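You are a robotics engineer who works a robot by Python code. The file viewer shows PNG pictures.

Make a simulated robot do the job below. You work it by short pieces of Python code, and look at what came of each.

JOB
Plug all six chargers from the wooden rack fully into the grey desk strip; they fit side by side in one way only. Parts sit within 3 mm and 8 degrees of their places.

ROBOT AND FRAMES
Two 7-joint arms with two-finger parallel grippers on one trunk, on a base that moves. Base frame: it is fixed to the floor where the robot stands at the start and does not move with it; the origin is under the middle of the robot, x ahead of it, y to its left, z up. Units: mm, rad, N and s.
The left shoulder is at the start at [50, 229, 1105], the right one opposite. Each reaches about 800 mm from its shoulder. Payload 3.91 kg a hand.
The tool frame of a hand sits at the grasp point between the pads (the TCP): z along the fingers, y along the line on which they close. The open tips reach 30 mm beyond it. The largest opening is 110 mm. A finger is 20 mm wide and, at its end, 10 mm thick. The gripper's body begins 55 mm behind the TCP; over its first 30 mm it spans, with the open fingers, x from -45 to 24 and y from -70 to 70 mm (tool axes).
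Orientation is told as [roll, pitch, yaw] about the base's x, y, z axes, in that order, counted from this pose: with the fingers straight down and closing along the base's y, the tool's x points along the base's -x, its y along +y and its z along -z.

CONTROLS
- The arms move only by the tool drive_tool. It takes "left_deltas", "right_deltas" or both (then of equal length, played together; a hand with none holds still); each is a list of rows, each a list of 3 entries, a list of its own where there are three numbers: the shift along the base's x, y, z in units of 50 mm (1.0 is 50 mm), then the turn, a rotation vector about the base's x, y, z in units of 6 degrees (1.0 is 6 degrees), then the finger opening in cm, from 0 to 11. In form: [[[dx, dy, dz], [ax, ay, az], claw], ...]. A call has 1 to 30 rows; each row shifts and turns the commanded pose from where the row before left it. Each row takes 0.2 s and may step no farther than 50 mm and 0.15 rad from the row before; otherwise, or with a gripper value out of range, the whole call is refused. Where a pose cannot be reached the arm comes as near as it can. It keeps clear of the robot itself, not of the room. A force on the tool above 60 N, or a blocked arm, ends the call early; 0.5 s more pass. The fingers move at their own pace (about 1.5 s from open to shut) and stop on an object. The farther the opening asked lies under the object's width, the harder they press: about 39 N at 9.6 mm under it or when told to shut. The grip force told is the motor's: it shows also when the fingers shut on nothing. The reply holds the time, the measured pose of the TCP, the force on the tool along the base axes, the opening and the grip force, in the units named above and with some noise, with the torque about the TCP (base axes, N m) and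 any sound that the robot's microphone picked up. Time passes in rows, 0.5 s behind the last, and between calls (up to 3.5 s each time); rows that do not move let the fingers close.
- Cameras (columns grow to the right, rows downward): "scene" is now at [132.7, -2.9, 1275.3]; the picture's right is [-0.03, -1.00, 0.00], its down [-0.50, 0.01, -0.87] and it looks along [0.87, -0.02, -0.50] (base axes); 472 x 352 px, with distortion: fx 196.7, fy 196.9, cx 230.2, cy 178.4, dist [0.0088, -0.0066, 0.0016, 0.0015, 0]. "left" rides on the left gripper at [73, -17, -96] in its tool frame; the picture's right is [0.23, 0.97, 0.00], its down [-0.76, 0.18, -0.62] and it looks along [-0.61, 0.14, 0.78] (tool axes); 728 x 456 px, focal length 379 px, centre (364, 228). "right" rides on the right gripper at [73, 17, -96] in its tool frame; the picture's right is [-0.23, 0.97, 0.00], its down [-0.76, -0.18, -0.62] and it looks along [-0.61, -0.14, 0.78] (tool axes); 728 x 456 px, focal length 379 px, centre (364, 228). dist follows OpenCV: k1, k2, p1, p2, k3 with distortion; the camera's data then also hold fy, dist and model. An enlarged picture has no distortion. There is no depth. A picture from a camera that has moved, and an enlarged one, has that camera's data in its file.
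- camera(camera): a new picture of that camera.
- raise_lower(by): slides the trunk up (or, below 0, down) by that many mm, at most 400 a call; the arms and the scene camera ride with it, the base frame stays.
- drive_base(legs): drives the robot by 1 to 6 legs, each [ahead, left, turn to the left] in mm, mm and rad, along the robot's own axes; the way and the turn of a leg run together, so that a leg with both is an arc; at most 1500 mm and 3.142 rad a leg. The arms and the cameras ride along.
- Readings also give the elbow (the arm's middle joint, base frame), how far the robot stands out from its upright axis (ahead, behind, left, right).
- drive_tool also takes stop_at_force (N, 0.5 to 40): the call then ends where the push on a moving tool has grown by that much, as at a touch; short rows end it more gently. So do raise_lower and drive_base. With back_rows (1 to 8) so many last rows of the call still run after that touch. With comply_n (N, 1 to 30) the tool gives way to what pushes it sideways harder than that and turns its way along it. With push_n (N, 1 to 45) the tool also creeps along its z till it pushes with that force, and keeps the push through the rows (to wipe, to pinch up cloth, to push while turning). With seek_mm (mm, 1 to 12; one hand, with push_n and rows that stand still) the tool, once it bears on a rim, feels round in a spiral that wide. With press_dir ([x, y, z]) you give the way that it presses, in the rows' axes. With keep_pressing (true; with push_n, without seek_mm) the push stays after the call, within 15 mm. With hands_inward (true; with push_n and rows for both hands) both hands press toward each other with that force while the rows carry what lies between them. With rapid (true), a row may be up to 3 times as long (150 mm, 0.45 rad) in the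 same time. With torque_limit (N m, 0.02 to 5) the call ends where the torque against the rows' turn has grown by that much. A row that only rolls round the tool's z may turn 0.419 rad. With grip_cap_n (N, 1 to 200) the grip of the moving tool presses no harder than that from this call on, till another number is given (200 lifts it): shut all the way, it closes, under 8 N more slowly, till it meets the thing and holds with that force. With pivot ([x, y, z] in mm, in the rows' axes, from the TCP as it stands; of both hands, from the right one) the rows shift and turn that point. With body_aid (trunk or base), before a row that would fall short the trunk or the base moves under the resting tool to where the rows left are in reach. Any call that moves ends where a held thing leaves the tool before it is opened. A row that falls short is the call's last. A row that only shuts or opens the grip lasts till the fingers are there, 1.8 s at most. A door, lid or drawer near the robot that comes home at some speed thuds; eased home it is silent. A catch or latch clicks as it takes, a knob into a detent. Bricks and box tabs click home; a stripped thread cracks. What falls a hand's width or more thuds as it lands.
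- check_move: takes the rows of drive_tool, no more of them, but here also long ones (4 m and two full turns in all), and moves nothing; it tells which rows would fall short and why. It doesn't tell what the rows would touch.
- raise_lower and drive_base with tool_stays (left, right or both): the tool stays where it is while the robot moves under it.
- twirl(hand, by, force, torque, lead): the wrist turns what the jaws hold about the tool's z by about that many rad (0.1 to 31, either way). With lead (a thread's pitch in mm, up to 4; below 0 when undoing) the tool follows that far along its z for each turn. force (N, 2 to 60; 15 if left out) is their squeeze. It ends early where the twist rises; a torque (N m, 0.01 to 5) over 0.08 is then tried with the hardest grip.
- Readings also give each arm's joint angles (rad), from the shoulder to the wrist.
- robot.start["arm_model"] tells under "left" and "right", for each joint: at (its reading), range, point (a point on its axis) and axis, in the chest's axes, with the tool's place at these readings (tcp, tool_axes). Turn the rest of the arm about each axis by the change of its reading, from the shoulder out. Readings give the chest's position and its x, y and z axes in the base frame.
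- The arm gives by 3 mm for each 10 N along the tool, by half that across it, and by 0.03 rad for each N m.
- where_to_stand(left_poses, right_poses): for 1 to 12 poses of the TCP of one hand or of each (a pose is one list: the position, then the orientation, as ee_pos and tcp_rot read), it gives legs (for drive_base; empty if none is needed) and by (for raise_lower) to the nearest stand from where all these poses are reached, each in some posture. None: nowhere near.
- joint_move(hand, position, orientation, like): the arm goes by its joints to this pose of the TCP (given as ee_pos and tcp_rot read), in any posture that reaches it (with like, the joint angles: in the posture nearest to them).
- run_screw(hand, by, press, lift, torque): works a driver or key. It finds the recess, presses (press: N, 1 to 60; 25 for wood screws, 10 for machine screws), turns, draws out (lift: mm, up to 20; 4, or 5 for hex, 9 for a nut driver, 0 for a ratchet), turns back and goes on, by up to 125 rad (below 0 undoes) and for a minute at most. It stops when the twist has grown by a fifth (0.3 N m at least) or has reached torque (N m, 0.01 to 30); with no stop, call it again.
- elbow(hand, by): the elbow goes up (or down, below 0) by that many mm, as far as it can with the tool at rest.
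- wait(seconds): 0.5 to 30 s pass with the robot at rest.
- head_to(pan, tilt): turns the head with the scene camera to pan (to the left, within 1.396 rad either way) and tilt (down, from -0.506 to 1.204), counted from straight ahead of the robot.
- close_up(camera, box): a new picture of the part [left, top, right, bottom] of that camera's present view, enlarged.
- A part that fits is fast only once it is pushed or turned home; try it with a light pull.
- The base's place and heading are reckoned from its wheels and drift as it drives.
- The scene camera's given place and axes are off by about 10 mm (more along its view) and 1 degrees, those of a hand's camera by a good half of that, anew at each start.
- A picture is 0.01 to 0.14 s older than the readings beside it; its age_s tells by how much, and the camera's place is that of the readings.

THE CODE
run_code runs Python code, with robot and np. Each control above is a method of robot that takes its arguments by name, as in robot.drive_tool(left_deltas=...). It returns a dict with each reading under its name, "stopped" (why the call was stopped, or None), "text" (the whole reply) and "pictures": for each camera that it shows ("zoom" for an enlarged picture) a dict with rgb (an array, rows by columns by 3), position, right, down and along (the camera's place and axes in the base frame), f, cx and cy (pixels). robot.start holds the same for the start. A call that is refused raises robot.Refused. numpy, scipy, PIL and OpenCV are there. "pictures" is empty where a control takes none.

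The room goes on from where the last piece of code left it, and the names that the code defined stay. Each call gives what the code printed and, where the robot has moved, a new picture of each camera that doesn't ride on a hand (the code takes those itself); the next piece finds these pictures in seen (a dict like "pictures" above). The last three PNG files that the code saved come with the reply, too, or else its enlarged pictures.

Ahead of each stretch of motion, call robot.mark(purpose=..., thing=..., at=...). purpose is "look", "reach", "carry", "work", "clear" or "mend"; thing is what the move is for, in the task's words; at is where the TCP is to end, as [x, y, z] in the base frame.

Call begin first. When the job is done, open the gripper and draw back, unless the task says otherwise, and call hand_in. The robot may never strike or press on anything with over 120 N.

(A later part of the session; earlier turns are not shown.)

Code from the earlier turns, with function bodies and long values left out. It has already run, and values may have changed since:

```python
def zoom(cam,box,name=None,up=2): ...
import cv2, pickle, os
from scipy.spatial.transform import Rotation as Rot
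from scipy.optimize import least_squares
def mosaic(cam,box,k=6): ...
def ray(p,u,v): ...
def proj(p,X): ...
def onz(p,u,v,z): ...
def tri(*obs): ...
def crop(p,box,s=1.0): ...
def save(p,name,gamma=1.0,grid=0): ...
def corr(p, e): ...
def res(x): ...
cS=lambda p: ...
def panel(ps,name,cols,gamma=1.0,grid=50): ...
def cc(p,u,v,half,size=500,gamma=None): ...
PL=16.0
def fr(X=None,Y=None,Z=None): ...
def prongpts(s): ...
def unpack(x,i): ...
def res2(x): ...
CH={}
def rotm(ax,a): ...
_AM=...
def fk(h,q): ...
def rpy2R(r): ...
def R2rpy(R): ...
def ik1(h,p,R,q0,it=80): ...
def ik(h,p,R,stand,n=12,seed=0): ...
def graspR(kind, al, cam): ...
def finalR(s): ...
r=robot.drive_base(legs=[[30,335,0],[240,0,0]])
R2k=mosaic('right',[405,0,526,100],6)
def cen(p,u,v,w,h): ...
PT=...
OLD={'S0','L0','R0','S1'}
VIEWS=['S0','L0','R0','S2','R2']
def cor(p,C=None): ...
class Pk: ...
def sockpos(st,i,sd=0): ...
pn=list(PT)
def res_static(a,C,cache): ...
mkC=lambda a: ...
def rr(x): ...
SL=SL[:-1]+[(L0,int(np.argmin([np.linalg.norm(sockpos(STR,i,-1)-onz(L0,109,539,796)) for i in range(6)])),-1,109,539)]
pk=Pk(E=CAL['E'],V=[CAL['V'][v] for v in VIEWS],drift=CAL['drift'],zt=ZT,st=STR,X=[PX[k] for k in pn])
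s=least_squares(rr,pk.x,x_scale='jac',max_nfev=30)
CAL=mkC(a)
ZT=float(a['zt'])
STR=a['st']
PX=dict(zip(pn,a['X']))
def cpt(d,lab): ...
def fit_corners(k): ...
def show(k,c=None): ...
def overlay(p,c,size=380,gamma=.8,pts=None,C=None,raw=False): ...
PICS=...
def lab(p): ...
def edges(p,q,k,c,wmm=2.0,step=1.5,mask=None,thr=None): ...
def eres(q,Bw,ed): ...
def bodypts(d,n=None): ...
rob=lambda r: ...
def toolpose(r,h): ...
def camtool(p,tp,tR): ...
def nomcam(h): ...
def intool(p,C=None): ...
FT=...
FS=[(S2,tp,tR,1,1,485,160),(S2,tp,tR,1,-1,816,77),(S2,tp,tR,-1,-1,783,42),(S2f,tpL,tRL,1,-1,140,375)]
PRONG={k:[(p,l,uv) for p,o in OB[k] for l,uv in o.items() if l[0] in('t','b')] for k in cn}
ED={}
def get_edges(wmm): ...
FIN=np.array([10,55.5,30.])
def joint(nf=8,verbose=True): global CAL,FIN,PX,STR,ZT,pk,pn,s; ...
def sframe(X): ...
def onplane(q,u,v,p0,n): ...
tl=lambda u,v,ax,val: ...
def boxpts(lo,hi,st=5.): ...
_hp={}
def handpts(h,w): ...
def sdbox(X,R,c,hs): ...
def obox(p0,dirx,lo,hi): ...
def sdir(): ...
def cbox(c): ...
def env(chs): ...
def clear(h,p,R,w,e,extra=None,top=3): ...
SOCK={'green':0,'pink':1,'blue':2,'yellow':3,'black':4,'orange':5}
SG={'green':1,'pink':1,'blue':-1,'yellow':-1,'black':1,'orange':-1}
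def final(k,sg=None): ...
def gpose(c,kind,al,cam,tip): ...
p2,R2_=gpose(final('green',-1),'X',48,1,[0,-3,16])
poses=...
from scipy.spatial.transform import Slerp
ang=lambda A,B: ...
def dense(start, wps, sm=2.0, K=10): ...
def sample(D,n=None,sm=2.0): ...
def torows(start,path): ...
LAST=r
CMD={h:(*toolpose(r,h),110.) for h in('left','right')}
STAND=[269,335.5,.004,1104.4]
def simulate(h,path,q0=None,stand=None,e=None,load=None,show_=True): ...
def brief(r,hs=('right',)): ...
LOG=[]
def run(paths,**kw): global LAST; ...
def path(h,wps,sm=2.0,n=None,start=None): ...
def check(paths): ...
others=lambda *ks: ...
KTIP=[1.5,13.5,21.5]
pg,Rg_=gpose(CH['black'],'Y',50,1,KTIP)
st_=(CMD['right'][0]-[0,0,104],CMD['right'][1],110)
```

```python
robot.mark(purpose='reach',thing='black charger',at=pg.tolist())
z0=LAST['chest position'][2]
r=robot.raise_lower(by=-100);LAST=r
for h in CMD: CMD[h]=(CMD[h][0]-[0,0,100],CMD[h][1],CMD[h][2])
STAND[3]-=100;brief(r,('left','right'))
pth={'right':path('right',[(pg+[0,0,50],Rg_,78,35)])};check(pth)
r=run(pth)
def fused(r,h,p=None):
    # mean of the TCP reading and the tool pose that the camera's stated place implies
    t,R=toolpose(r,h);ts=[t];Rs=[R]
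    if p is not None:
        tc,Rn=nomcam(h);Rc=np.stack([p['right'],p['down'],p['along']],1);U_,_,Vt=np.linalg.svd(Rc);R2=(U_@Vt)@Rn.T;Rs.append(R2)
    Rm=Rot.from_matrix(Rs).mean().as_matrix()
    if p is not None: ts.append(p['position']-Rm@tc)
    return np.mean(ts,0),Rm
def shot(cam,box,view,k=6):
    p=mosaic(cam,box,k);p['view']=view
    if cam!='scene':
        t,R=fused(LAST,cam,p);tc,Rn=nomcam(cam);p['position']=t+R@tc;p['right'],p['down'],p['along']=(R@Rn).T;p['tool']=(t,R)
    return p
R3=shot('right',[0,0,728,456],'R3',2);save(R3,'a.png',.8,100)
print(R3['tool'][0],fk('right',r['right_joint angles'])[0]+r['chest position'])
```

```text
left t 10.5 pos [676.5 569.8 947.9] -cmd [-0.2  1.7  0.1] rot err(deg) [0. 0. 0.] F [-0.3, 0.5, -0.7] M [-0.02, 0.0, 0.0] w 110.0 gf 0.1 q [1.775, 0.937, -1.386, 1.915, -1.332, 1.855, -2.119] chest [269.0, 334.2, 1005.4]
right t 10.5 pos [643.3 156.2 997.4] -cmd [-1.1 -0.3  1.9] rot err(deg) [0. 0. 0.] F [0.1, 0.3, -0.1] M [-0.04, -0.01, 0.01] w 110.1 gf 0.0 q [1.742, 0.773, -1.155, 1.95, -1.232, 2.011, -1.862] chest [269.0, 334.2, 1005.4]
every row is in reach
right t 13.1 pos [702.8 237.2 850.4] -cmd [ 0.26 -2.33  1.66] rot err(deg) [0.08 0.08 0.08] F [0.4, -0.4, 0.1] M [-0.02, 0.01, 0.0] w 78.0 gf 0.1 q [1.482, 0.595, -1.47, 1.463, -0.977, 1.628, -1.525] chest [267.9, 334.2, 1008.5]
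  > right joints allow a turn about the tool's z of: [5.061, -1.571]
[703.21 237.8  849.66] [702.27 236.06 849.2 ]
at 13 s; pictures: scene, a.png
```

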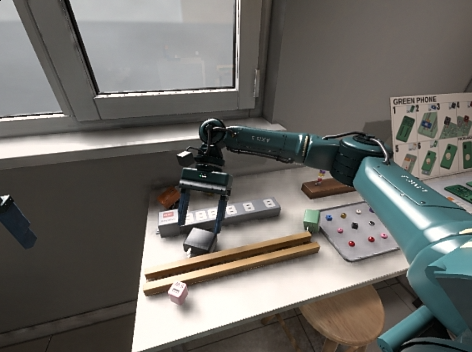

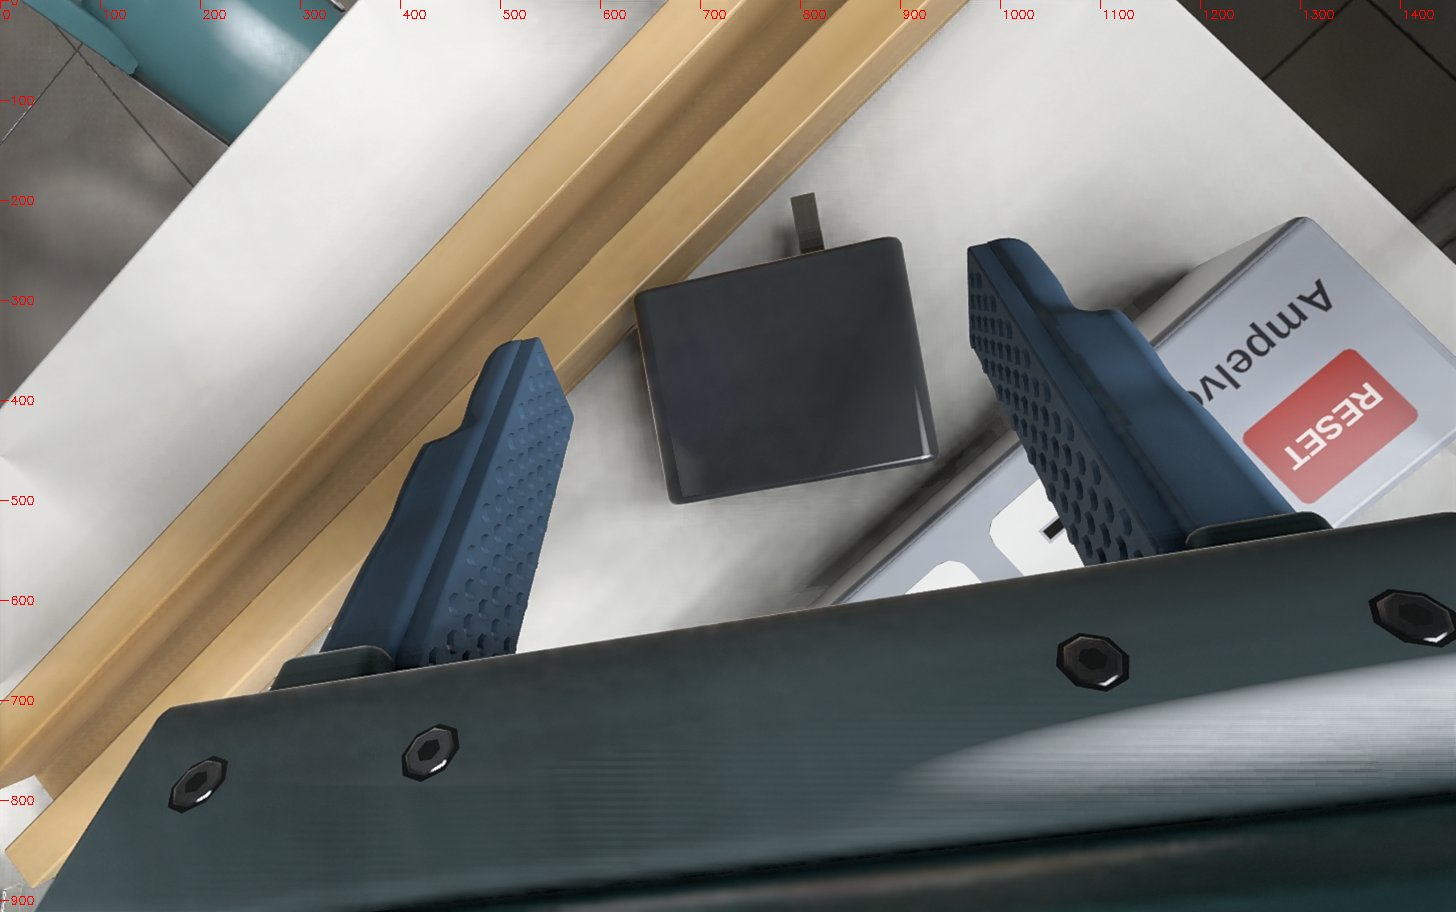

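```python
S3=shot('scene',[135,185,335,310],'S3')
R3k=shot('right',[300,85,510,275],'R3')
def drawenv(p,chs={},tool=None,w=None,gamma=.8,q=None,s=1.0):
    q=q or cor(p);im=(255*(p['rgb']/255.)**gamma).astype(np.uint8);U,N=sdir()
    if s!=1: im=cv2.warpAffine(im,np.array([[s,0,0],[0,s,0]]),(int(im.shape[1]*s),int(im.shape[0]*s)),flags=cv2.INTER_CUBIC)
    def pl(X,col,closed=False):
        X=np.array(X,float)
        if closed: X=np.r_[X,X[:1]]
        for a,b in zip(X[:-1],X[1:]):
            Y=a+np.linspace(0,1,12)[:,None]*(b-a);Y=Y[(Y-q['position'])@q['along']>15]
            if len(Y)>1: cv2.polylines(im,[(proj(q,Y)*s*16).astype(np.int32)],False,col,1,cv2.LINE_AA,4)
    for a,b in(('rail1','rr1'),('rail2','rr2'),('rail3','rr3'),('rail4','rr4'),('rr1','rr2'),('rr3','rr4')): pl([PX[a],PX[b]],(0,0,255))
    pl([STR[:3]+U*a+N*b for a,b in((-21,-25),(259,-25),(259,25),(-21,25))],(0,255,0),True)
    pl([STR[:3]+U*a+N*b+[0,0,15] for a,b in((-21.5,-25),(-73,-25),(-73,25),(-21.5,25))],(0,255,0),True)
    for i in range(6):
        for sd in(1,-1): pl([sockpos(STR,i,sd)+U*a+N*b for a,b in((-4.5,-1.9),(4.5,-1.9),(4.5,1.9),(-4.5,1.9))],(255,0,255),True)
    for k,c in chs.items():
        for Q,col in[(bodypts(c['d']),(255,0,0)),(prongpts(1),(0,255,255)),(prongpts(-1),(0,255,255))]:
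            W=Q@c['R'].T+c['t']
            if ((W-q['position'])@q['along']).min()>15: cv2.polylines(im,[cv2.convexHull((proj(q,W)*s*16).astype(np.int32))],True,col,1,cv2.LINE_AA,4)
    if tool is not None:
        for sy in(-1,1): pl(np.array([[9.7,sy*(w/2+.5),0],[9.7,sy*(w/2+.5),30],[-9.7,sy*(w/2+.5),30],[-9.7,sy*(w/2+.5),0]])@tool[1].T+tool[0],(255,255,0))
    return im
save(drawenv(R3,CH,R3['tool'],78),'a.png',1,100);save(drawenv(S3,CH,R3['tool'],78),'b.png',1,100)
```

```text
at 13 s; pictures: a.png, b.png
```

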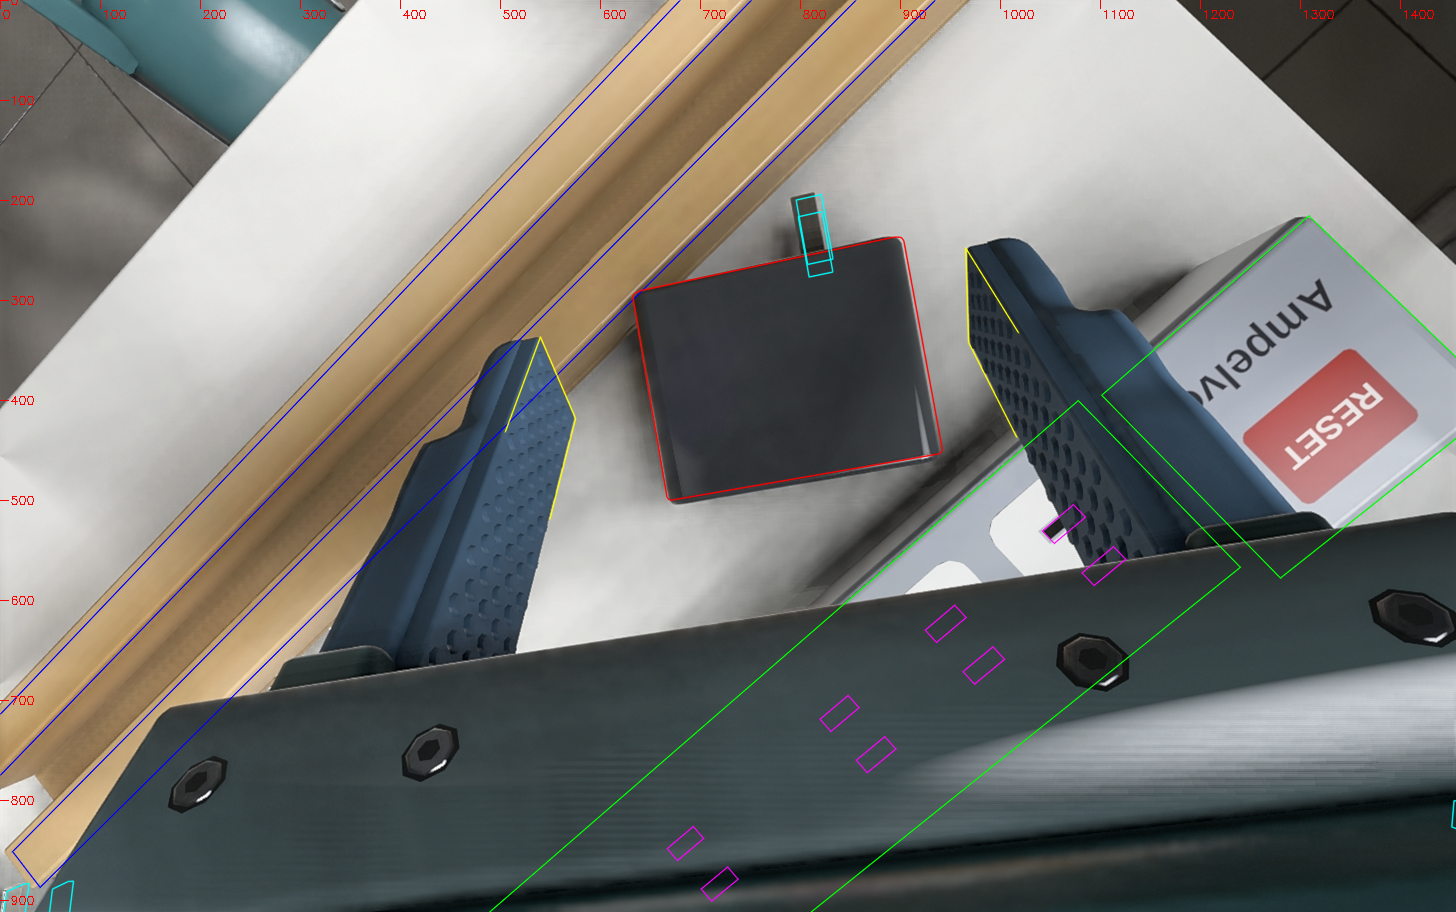

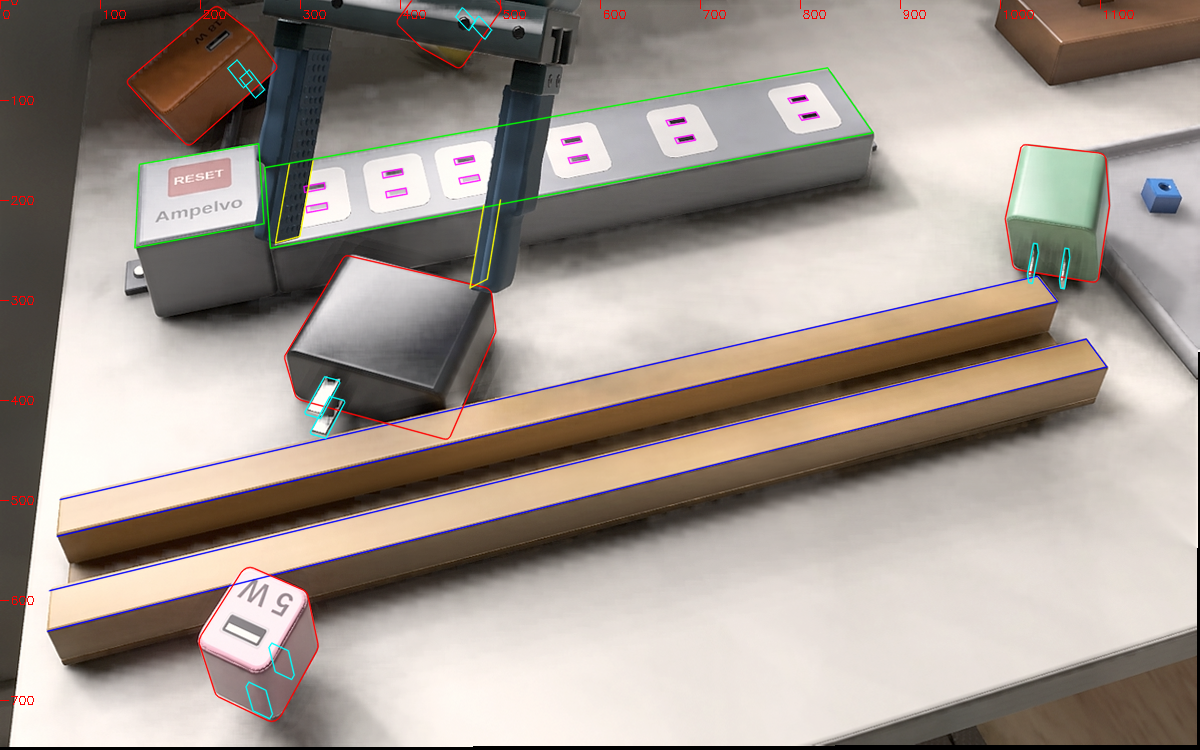

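```python
def autoslots(p,socks,q=None,add=True):
    q=q or cor(p);o=[]
    for i in socks:
        for sd in(1,-1):
            U,N=sdir();X=sockpos(STR,i,sd);c=proj(q,X);cs=proj(q,np.array([X+U*a+N*b for a in(-6.5,6.5) for b in(-3.5,3.5)]));w,h=np.abs(cs-c).max(0).astype(int)+1
            if w<c[0]<p['rgb'].shape[1]-w-3 and h<c[1]<p['rgb'].shape[0]-h-3: u,v=cen(p,c[0],c[1],w,h);o.append((p,i,sd,u,v))
    if add: SL.extend(o)
    return o
VIEWS+=['S3','R3'];CAL['V']['S3']=np.zeros(6);CAL['V']['R3']=np.zeros(6)
print([(i,sd,np.round(proj(cor(p),sockpos(STR,i,sd))-[u,v],1).tolist()) for p,i,sd,u,v in autoslots(S3,[1,2,3,4,5])])
PT['rr3'].append((R3,5,852));PT['rr4'].append((R3,33,888))
for k,uv in{'rail1':(47,630),'rail2':(49,590),'rail3':(57,535),'rail4':(59,498),'rr1':(1107,367),'rr2':(1087,339),'rr3':(1057,301),'rr4':(1039,276),'bluebead':(1163,187)}.items(): PT[k].append((S3,*uv))
PICS['black']+=[R3k,S3];PICS['green'].append(S3);PICS['pink'].append(S3)
PRONG['black'].append((R3,('t',1),(802.5,195.5)))
FLAT={'black':0,'blue':1,'pink':2}
import inspect
def joint(nf=6,verbose=True):
    global CAL,ZT,STR,PX,FIN,s,pk,pn
    ks=list(PICS);pn=list(PT)
    pk=Pk(E=CAL['E'],V=[CAL['V'].get(v,np.zeros(6)) for v in VIEWS],drift=CAL['drift'],zt=ZT,st=STR,X=[PX[k] for k in pn],fin=FIN,ch=[np.r_[0,0,0,CH0[k]['t'],CH0[k]['d']] for k in ks])
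    def f(x):
        a=pk(x);C=mkC(a);r,g=res_static(a,C,{});r.append((a['fin']-[10,55.5,30])/[.4,.6,.6])
        for p,sx,sy,u,v in FT: r.append((proj(intool(p,C),a['fin']*[sx,sy,1])-[u,v])/4)
        for p,t_,R_,sx,sy,u,v in FS: r.append((proj(g(p),R_@(a['fin']*[sx,sy,1])+t_)-[u,v])/5)
        for k,v in zip(ks,a['ch']):
            R=Rot.from_rotvec(v[:3]).as_matrix()@CH0[k]['R'];t=v[3:6];d=v[6:];Bw=bodypts(d)@R.T+t
            for p,ed,sc in ED[k]:
                if len(ed): r.append(rob(eres(g(p),Bw,ed)/max(1.2,.2*sc))*.35)
            for p,l,uv in PRONG[k]: r.append((proj(g(p),R@cpt(d,l)+t)-uv)/(p['f']/np.linalg.norm(t-p['position']))/(.7 if p['view'] in OLD else .35))
            if k in FLAT: r.append(R[:2,FLAT[k]]/.002)
            if k in('pink','green'): r.append([(d[1]+d[2])/.5])
            r.append([(t[2]-PL-a['zt'])/.5 if k=='pink' else (Bw[:,2].min()-a['zt'])/.7])
        return np.concatenate(r)
    s=least_squares(f,pk.x,x_scale='jac',max_nfev=nf);a=pk(s.x);CAL=mkC(a);ZT=float(a['zt']);STR=a['st'];PX=dict(zip(pn,a['X']));FIN=a['fin']
    for k,v in zip(ks,a['ch']): CH0[k]=dict(R=Rot.from_rotvec(v[:3]).as_matrix()@CH0[k]['R'],t=v[3:6],d=v[6:])
    if verbose:
        print(s.cost,len(s.fun),'zt',ZT,STR,np.degrees(STR[3]),np.diff(np.r_[0,STR[4:]]),'fin',FIN);print(a['E']*([57.3]*3+[1]*3),a['drift']*[1,1,57.3]);print(dict(zip(VIEWS[-4:],a['V'][-4:]*([57.3]*3+[1]*3))))
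        for k in ks: show(k,CH0[k])
CH0=CH
get_edges(2.0);joint(5,False);get_edges(1.2);joint(5)
panel([overlay(p,CH['black'],480,pts=ed[:,3:5]) for p,ed,sc in ED['black']],'a.png',3,grid=0)
```

```text
[(1, 1, [-1.5, 1.0]), (1, -1, [-1.6, 1.1]), (2, 1, [-1.3, 0.7]), (2, -1, [-4.4, -0.1]), (3, 1, [-1.1, 0.5]), (3, -1, [-1.3, 0.6]), (4, 1, [-1.5, 0.4]), (4, -1, [-1.0, 0.5]), (5, 1, [-0.8, 0.4]), (5, -1, [-1.0, 0.5])]
145.1152298283612 2099 zt 759.9626610316867 [769.03 260.31 789.41  -0.14  35.    68.12 119.07 170.87 233.78] -7.992772506352528 [35.   33.12 50.95 51.8  62.91] fin [ 9.73 55.69 29.99]
[[ 1.38  0.23  0.15 -1.26  6.76 -9.46]
 [ 0.49  0.02  0.36 -3.17  4.61  8.2 ]
 [-0.01  0.76 -0.04 -7.09  2.42  1.16]] [ 0.02 -3.82  0.01]
{'S2': array([ 0.04, -0.01,  0.02, -0.05,  0.61,  0.02]), 'R2': array([-0.03, -0.01,  0.04,  0.08,  0.32, -0.02]), 'S3': array([ 0.01, -0.02, -0.04, -0.2 , -0.11, -0.04]), 'R3': array([ 0.01,  0.04, -0.04,  0.12, -0.08,  0.18])}
green t [622.86 -25.33 782.24] d [ 35.52 -19.29  19.18  41.06] X [ 0.74  0.62 -0.25] Y [0.07 0.3  0.95] Z [ 0.67 -0.72  0.18] low 760.3 774.6
black t [679.47 274.86 774.42] d [ 28.28 -20.54  45.79  52.27] X [-0.  0.  1.] Y [-0.65 -0.76  0.  ] Z [ 0.76 -0.65  0.  ] low 760.3 767.3
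blue t [ 688.4  -325.94  793.87] d [ 28.76 -34.17  17.17  45.51] X [0.92 0.38 0.  ] Y [-0. -0.  1.] Z [ 0.38 -0.92 -0.  ] low 759.7 790.7
pink t [586.16 318.75 775.84] d [ 26.1  -11.92  11.95  31.21] X [ 0.71 -0.71 -0.  ] Y [0.71 0.71 0.  ] Z [ 0. -0.  1.] low 775.8 759.8
orange t [890.25 275.13 775.59] d [ 40.4  -45.17  13.88  26.87] X [-0.94 -0.35  0.07] Y [ 0.35 -0.88  0.33] Z [-0.06  0.33  0.94] low 759.9 759.0
yellow t [889.05 149.25 774.16] d [ 32.72 -28.05  14.12  29.62] X [-0.89 -0.46  0.  ] Y [ 0.4  -0.76  0.52] Z [-0.23  0.46  0.86] low 760.0 758.8
at 13 s; pictures: a.png
```

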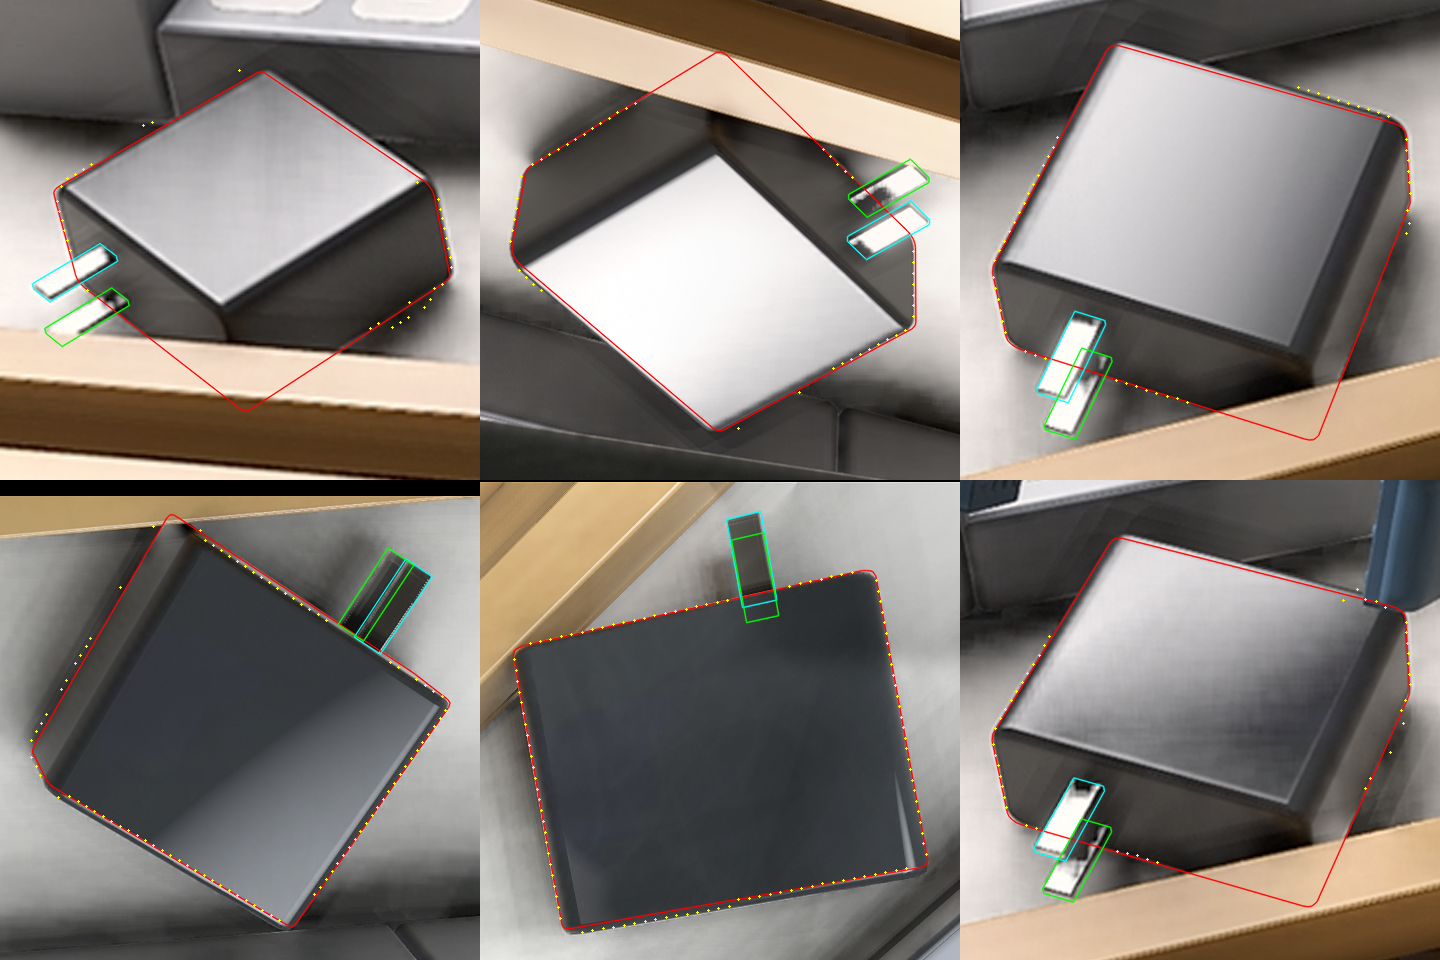

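```python
SL[:]=[s_ for s_ in SL if not(s_[0] is S3 and s_[1]==2 and s_[2]==-1)]
CH['black']['d'][3]=53.6
def truetool(p):
    q=cor(p);qt=intool(p);Rc=np.stack([q['right'],q['down'],q['along']],1);Rt=np.stack([qt['right'],qt['down'],qt['along']],1);R=Rc@Rt.T
    return q['position']-R@qt['position'],R
def anchor(h,pose):
    print('anchor',pose[0]-CMD[h][0],np.degrees(Rot.from_matrix(pose[1]@CMD[h][1].T).as_rotvec()));CMD[h]=(pose[0],pose[1],CMD[h][2])
anchor('right',truetool(R3))
KTIP=[1.0,12.7,22]
pg,Rg_=gpose(CH['black'],'Y',50,1,KTIP)
pth=path('right',[(pg+[0,0,25],Rg_,77,16),(pg,Rg_,77,11)],sm=1.5)
simulate('right',pth,e=env(CH))
robot.mark(purpose='reach',thing='black charger',at=pg.tolist())
r=run({'right':pth+[(pg,Rg_,52.)]})
R4=shot('right',[250,0,580,330],'R4',3);save(drawenv(R4,CH),'a.png',1,100)
```

```text
anchor [ 0.73 -1.55  0.72] [0.09 0.02 0.15]
right 6 rows; ik err 0.2 margin 0.38 q [ 1.39  0.6  -1.49  1.45 -1.02  1.55 -1.61] [(3.6, 5, 'finger', 'strip'), (4.6, 5, 'finger', 'rack'), (5.3, 3, 'finger', 'black'), (9.0, 5, 'finger', 'table'), (10.1, 4, 'finger', 'head')]
right t 15.0 pos [701.9 239.8 798.1] -cmd [-0.89  1.28 -0.32] rot err(deg) [ 0.05 -0.25 -0.04] F [0.1, 0.5, -0.4] M [0.03, -0.01, 0.02] w 66.3 gf 38.6 q [1.381, 0.599, -1.484, 1.447, -1.03, 1.552, -1.614] chest [267.9, 334.2, 1008.5]
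  > right joints allow a turn about the tool's z of: [5.061, -1.396]
at 15 s; pictures: scene, a.png
```

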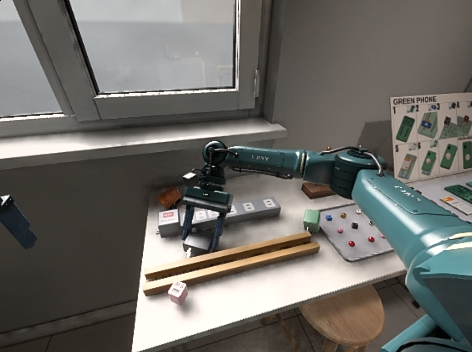

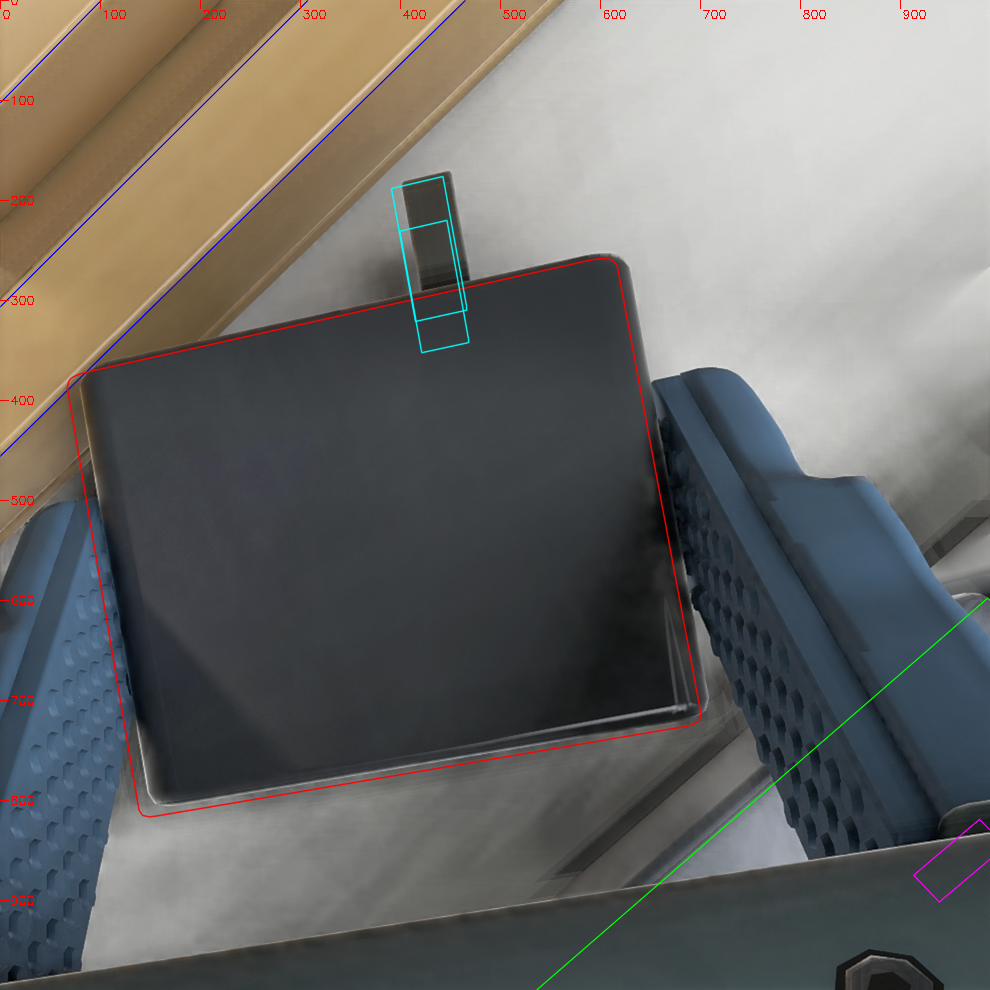

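```python
def hold(c,pose): return dict(R=pose[1].T@c['R'],t=pose[1].T@(c['t']-pose[0]),d=c['d'])
def world(ih,pose): return dict(R=pose[1]@ih['R'],t=pose[1]@ih['t']+pose[0],d=ih['d'])
def toolfor(ih,c,up=0):
    R=c['R']@ih['R'].T;return c['t']+[0,0,up]-R@ih['t'],R
def loadpts(ih):
    d=ih['d'];return np.r_[boxpts([-d[0]/2,d[1],0],[d[0]/2,d[2],d[3]],6),prongpts(1),prongpts(-1)]@ih['R'].T+ih['t']
IH=hold(CH['black'],(pg,Rg_))
ph,Rh=toolfor(IH,final('black'),16+14)
print(np.degrees(ang(Rh,Rg_)),ph,R2rpy(Rh))
mid=lambda A_,B_,f:Slerp([0,1],Rot.from_matrix([A_,B_]))(f).as_matrix()
wps=[(pg+[-2,-2,28],Rg_,52,14),((pg+ph)/2+[0,0,52],mid(Rg_,Rh,.4),52,30),(ph+[0,0,14],Rh,52,30),(ph,Rh,52,10)]
pth=path('right',wps)
simulate('right',pth,e=env(others('black')),load=loadpts(IH))
check({'right':pth})
```

```text
94.40074430498494 [719.76  81.86 860.7 ] [-0.   -0.87 -0.14]
right 19 rows; ik err 0.2 margin 0.11 q [ 1.6   1.19 -1.69  2.41 -2.51  1.37 -1.65] [(-0.2, 1, 'load', 'rack'), (3.9, 0, 'load', 'table'), (9.1, 2, 'load', 'strip'), (11.3, 0, 'finger', 'strip'), (11.4, 0, 'finger', 'rack')]
every row is in reach
at 15 s; pictures: scene
```

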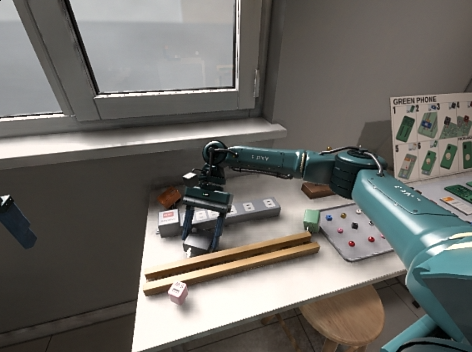

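```python
wps[0]=(pg+[3,0,30],Rg_,52,14);pth=path('right',wps)
simulate('right',pth,e=env(others('black')),load=loadpts(IH))
robot.mark(purpose='carry',thing='black charger to the fifth socket of the desk strip',at=toolfor(IH,final('black'))[0].tolist())
r=run({'right':pth})
R5=shot('right',[100,0,728,340],'R5',2);S5=shot('scene',[200,170,300,245],'S5')
hv={'black':world(IH,CMD['right'][:2])}
save(drawenv(R5,{'black':world(IH,R5['tool'])}),'a.png',1,100);save(drawenv(S5,hv,s=2),'b.png',1,100)
```

```text
right 19 rows; ik err 0.2 margin 0.11 q [ 1.6   1.19 -1.69  2.41 -2.51  1.37 -1.65] [(1.0, 0, 'load', 'rack'), (4.0, 0, 'load', 'table'), (5.7, 2, 'load', 'strip'), (10.8, 0, 'finger', 'strip'), (12.0, 0, 'finger', 'rack')]
right t 19.5 pos [719.3  83.8 861. ] -cmd [-0.46  1.94  0.3 ] rot err(deg) [ 0.13 -0.15 -0.02] F [-0.2, 0.4, -1.1] M [0.01, 0.07, 0.03] w 66.2 gf 38.4 q [1.55, 1.178, -1.667, 2.405, -2.539, 1.372, -1.639] chest [268.6, 334.7, 1010.6]
  > right joints allow a turn about the tool's z of: [5.411, -1.745]
Traceback (most recent call last):
  File "code33", line 8, in <module>
    save(drawenv(R5,{'black':world(IH,R5['tool'])}),'a.png',1,100);save(drawenv(S5,hv,s=2),'b.png',1,100)
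                                                                        ~~~~~~~^^^^^^^^^^^
  File "code29", line 6, in drawenv
    if s!=1: im=cv2.warpAffine(im,np.array([[s,0,0],[0,s,0]]),(int(im.shape[1]*s),int(im.shape[0]*s)),flags=cv2.INTER_CUBIC)
                ~~~~~~~~~~~~~~^^^^^^^^^^^^^^^^^^^^^^^^^^^^^^^^^^^^^^^^^^^^^^^^^^^^^^^^^^^^^^^^^^^^^^^^^^^^^^^^^^^^^^^^^^^^^^
cv2.error: OpenCV(4.12.0) /io/opencv/modules/imgproc/src/imgwarp.cpp:2729: error: (-215:Assertion failed) (M0.type() == CV_32F || M0.type() == CV_64F) && M0.rows == 2 && M0.cols == 3 in function 'warpAffine'
at 19 s; pictures: scene, a.png
```

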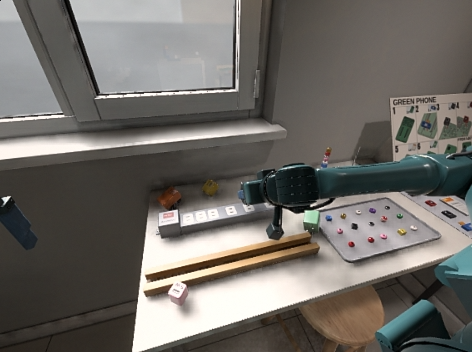

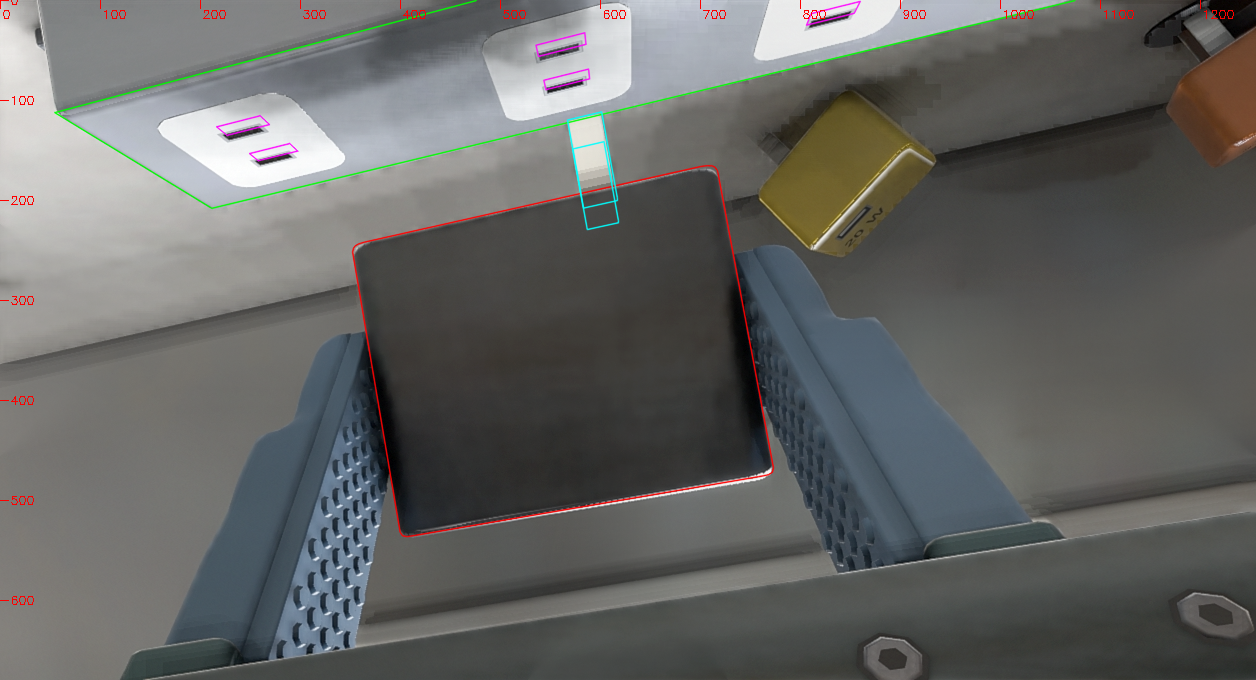

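```python
R5s=shot('right',[195,0,555,125],'R5');R5k=shot('right',[265,45,500,280],'R5')
save(crop(R5s,[0,0,2160,750],.7),'a.png',1,100)
save(crop(R5s,[800,0,1400,660],2),'b.png',1,100)
```

```text
at 19 s; pictures: a.png, b.png
```

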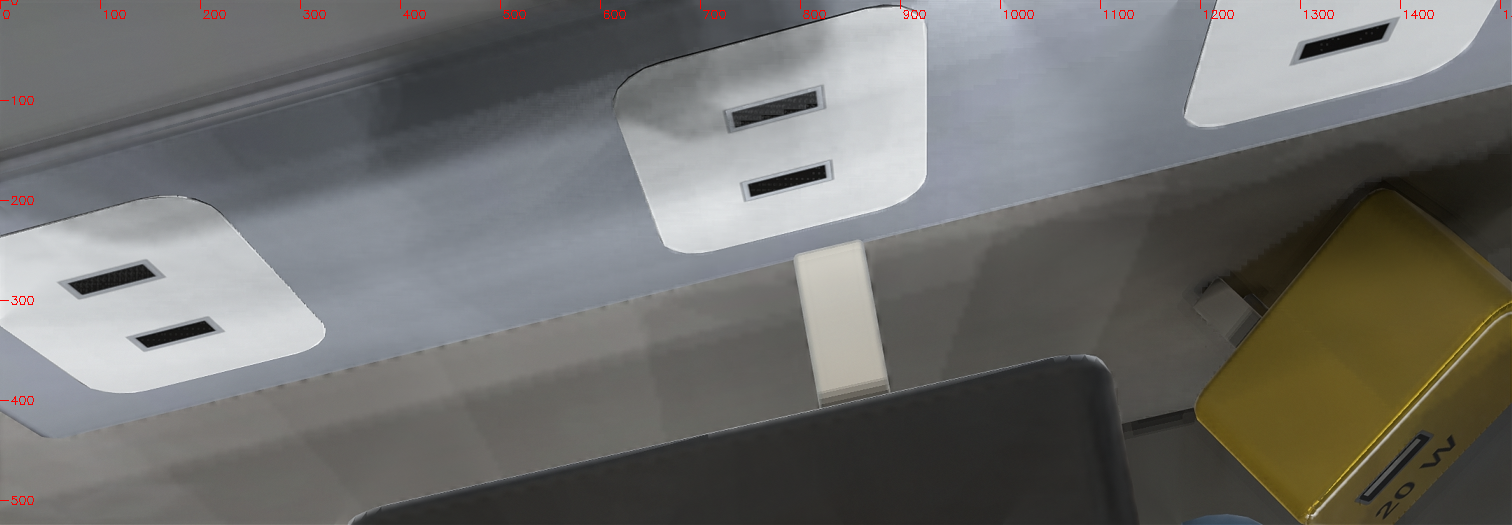

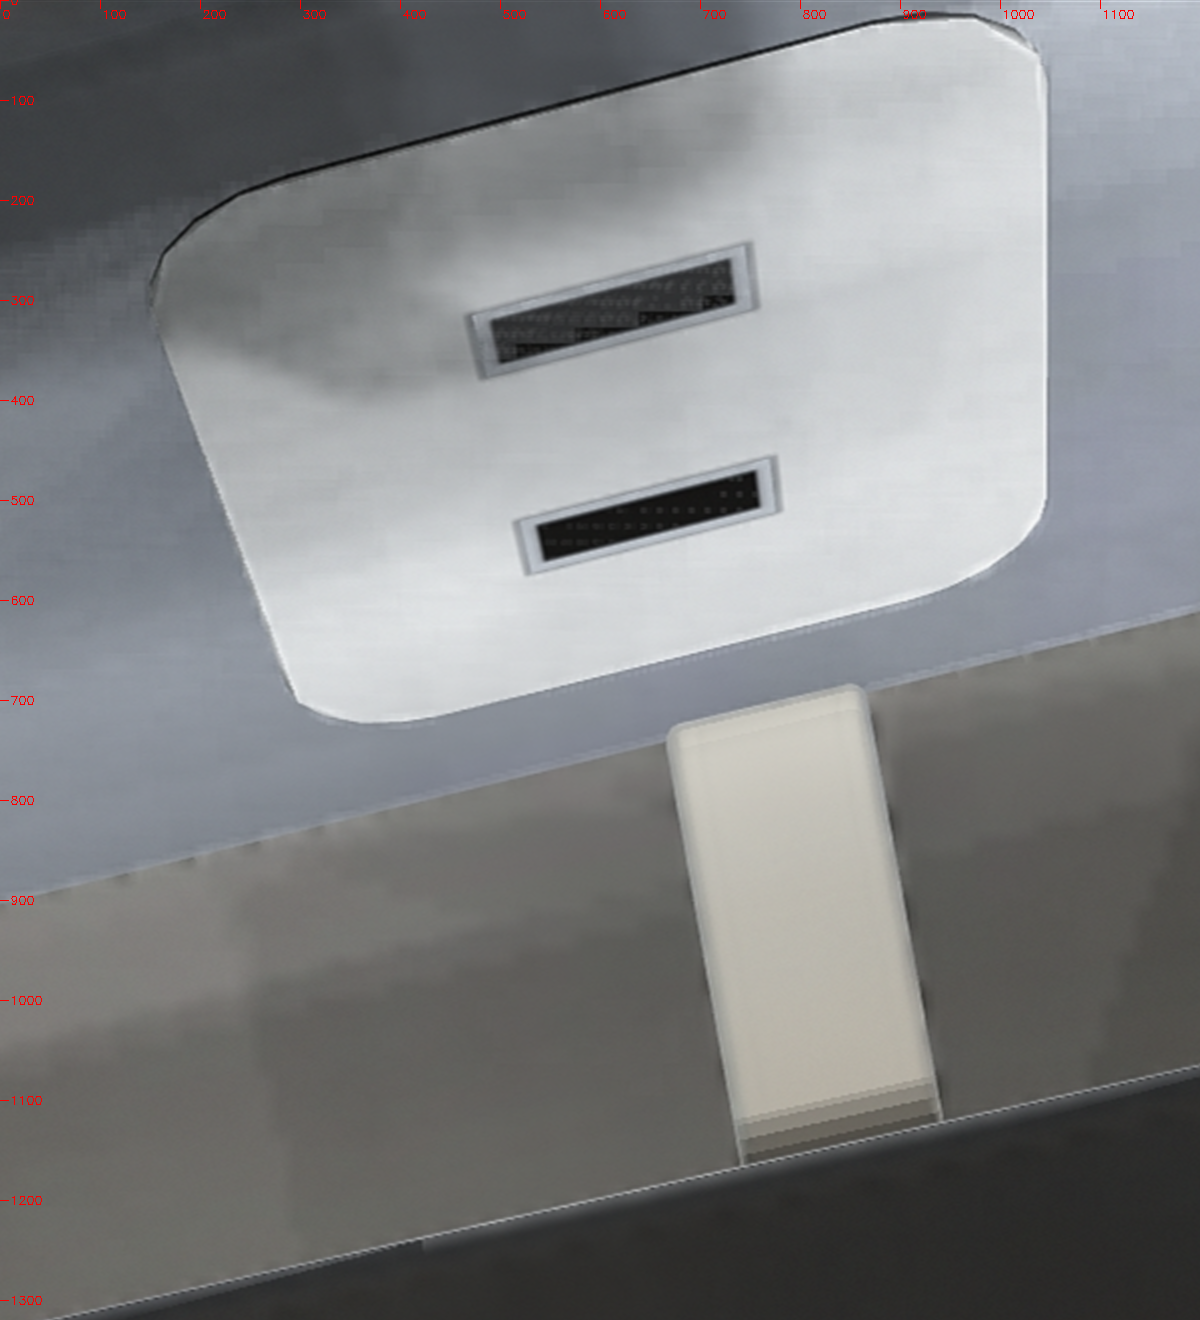

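```python
VIEWS.append('R5');CAL['V']['R5']=np.zeros(6)
for i,sd,u,v in[(4,-1,1106,155),(4,1,1124,257.6),(5,-1,160,398.6),(5,1,250,477),(3,1,1921,58.6)]:
    c_=cen(R5s,u,v,95,42);print(c_,(u,v));SL.append((R5s,i,sd,*c_))
PICS['yellow'].append(R5s)
PICS['black']=[p for p in PICS['black'] if p is not R2k]
joint_ok=True
ED['yellow'].append((R5s,np.zeros((0,7)),1));ED['black']=[e for e in ED['black'] if e[0] is not R2k];joint(5,False)
get_edges(1.5);joint(5)
print([(i,sd,np.round(proj(cor(p),sockpos(STR,i,sd))-[u,v],1).tolist()) for p,i,sd,u,v in SL if p is R5s])
def fit_inhand(k,ih,pics,pts=[],grip='X',w=None,st=1.0,sr=.006,sd=.4,world_pics=[],wmm=(2,1),mask=None):
    # pics: hand pictures (tool frame); world_pics: (pic, camera, tool pose); pts: (pic, point in charger frame, pixel)
    ih0=dict(ih);cur=dict(ih);gi=0 if grip=='X' else 1
    for wm in wmm:
        cams=[(p,intool(p)) for p in pics]
        for p,q,(t,R) in world_pics:
            q=dict(q);q['position']=R.T@(q['position']-t)
            for a in('right','down','along'):q[a]=R.T@q[a]
            cams.append((p,q))
        es=[(p,q,*edges(p,q,k,cur,wm,1.5,(lambda x,p=p,q=q:mask(p,q,x)) if mask else None)) for p,q in cams];cm={id(p):q for p,q in cams}
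        def f(x):
            R=Rot.from_rotvec(x[:3]).as_matrix()@ih0['R'];t=ih0['t']+x[3:6];d=ih0['d']+x[6:];Bw=bodypts(d)@R.T+t
            r=[x[:3]/sr,x[3:6]/st,x[6:]/sd]
            ctr=R@[0,(d[1]+d[2])/2,d[3]/2]+t;r.append([ctr[1]/.3,R[0,gi]/.004,R[2,gi]/.004])
            if w: r.append([((d[0] if gi==0 else d[2]-d[1])-w)/.3])
            for p,q,ed,sc in es:
                if len(ed): r.append(rob(eres(q,Bw,ed)/max(1.2,.15*sc))*.5)
            for p,X,uv in pts:
                q=cm[id(p)];W=R@np.array(X,float)+t;r.append((proj(q,W)-uv)/max(1.,.12*q['f']/np.linalg.norm(W-q['position'])))
            return np.concatenate(r)
        s_=least_squares(f,np.zeros(10),x_scale='jac');x=s_.x
        cur=dict(R=Rot.from_rotvec(x[:3]).as_matrix()@ih0['R'],t=ih0['t']+x[3:6],d=ih0['d']+x[6:])
    print('in hand: turn',np.degrees(x[:3]),'shift',x[3:6],'d',cur['d'],'cost %.1f'%s_.cost,'sd',np.sqrt(np.diag(np.linalg.inv(s_.jac.T@s_.jac)))[:6]*([57.3]*3+[1]*3))
    panel([overlay(p,cur,480,pts=ed[:,3:5],raw=False,gamma=.7) if False else overlay({**q,'rgb':p['rgb']},cur,480,pts=ed[:,3:5],raw=True,gamma=.7) for p,q,ed,sc in es],'ih.png',3,grid=0)
    return cur
IH0=hold(CH['black'],(pg,Rg_))
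IH=fit_inhand('black',IH0,[R4,R5k,R5s],[(R5s,[7.1,3.17,-PL],(1132.5,364.5)),(R5s,[7.1,-3.17,-PL],(1231,341))],'Y',66.3)
def report(k,ih,pose,sg=None):
    c=world(ih,pose);F=final(k,sg);U,N=sdir();tip=c['t']-PL*c['R'][:,2]-F['t']
    print(k,'tip offset along/across/up',np.array([tip@U,tip@N,tip[2]]),'turn (deg, about along/across/up)',np.degrees(Rot.from_matrix(c['R']@F['R'].T).as_rotvec())@np.stack([U,N,[0,0,1]],1))
tt=truetool(R5s);report('black',IH,tt);report('black',IH0,tt)
```

```text
(np.float64(1065.6642650267981), np.float64(149.06743260309796)) (1106, 155)
(np.float64(1103.8513527471252), np.float64(244.98823789799854)) (1124, 257.6)
(np.float64(159.86283482943173), np.float64(398.53809346866666)) (160, 398.6)
(np.float64(250.88575052618373), np.float64(476.4039028197873)) (250, 477)
(np.float64(1919.3269847512693), np.float64(58.455340612166765)) (1921, 58.6)
632.3993277082707 2037 zt 759.9668368955653 [767.72 259.   788.84  -0.13  34.85  67.83 118.59 171.4  233.8 ] -7.265191159930854 [34.85 32.98 50.76 52.81 62.41] fin [ 9.7  55.63 29.8 ]
[[ 1.2   0.07 -0.29  0.78  4.48 -8.96]
 [ 0.58 -0.05  0.26 -2.95  4.91  8.22]
 [ 0.06  0.05 -0.53 -4.8   2.73  1.28]] [ 0.1  -4.84  0.3 ]
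{'R2': array([-0.1 ,  0.44, -0.18, -0.14,  0.3 ,  0.04]), 'S3': array([-0.03, -0.03, -0.14, -0.06,  0.12,  0.2 ]), 'R3': array([-0.  ,  0.04, -0.07, -0.95,  0.64,  1.34]), 'R5': array([ 0.15, -0.71, -0.25,  2.45, -0.44, -0.08])}
green t [624.22 -28.1  782.93] d [ 35.36 -19.39  19.26  41.1 ] X [ 0.74  0.62 -0.26] Y [0.07 0.31 0.95] Z [ 0.67 -0.72  0.18] low 760.8 775.1
black t [678.45 273.   773.72] d [ 28.06 -20.76  45.43  53.57] X [0. 0. 1.] Y [-0.64 -0.77  0.  ] Z [ 0.77 -0.64  0.  ] low 759.7 766.6
blue t [ 692.9  -328.52  794.93] d [ 28.72 -34.31  17.49  45.63] X [0.92 0.39 0.  ] Y [-0. -0.  1.] Z [ 0.39 -0.92 -0.  ] low 760.6 791.8
pink t [584.36 316.   775.73] d [ 26.05 -11.74  11.88  31.57] X [ 0.71 -0.7   0.  ] Y [ 0.7   0.71 -0.  ] Z [0. 0. 1.] low 775.7 759.7
orange t [888.   274.83 775.35] d [ 40.12 -44.52  14.31  26.58] X [-0.94 -0.35  0.05] Y [ 0.35 -0.87  0.34] Z [-0.08  0.34  0.94] low 759.5 758.9
yellow t [888.78 149.14 773.77] d [ 32.87 -27.78  14.37  29.52] X [-0.88 -0.47  0.  ] Y [ 0.4  -0.75  0.52] Z [-0.25  0.46  0.85] low 759.6 758.5
[(4, -1, [8.9, 5.5]), (4, 1, [-2.2, 11.1]), (5, -1, [-4.0, -3.2]), (5, 1, [0.7, -4.4]), (3, 1, [-3.6, -9.1])]
in hand: turn [0.01 0.1  0.23] shift [ 0.27  2.03 -0.07] d [ 28.18 -20.81  45.58  53.67] cost 21.8 sd [0.14 0.24 0.1  0.14 0.08 0.38]
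black tip offset along/across/up [-4.2  -0.33 14.23] turn (deg, about along/across/up) [-0.15 -0.28 -1.59]
black tip offset along/across/up [-2.12 -0.13 14.4 ] turn (deg, about along/across/up) [-0.06 -0.45 -1.43]
at 19 s; pictures: ih.png
```

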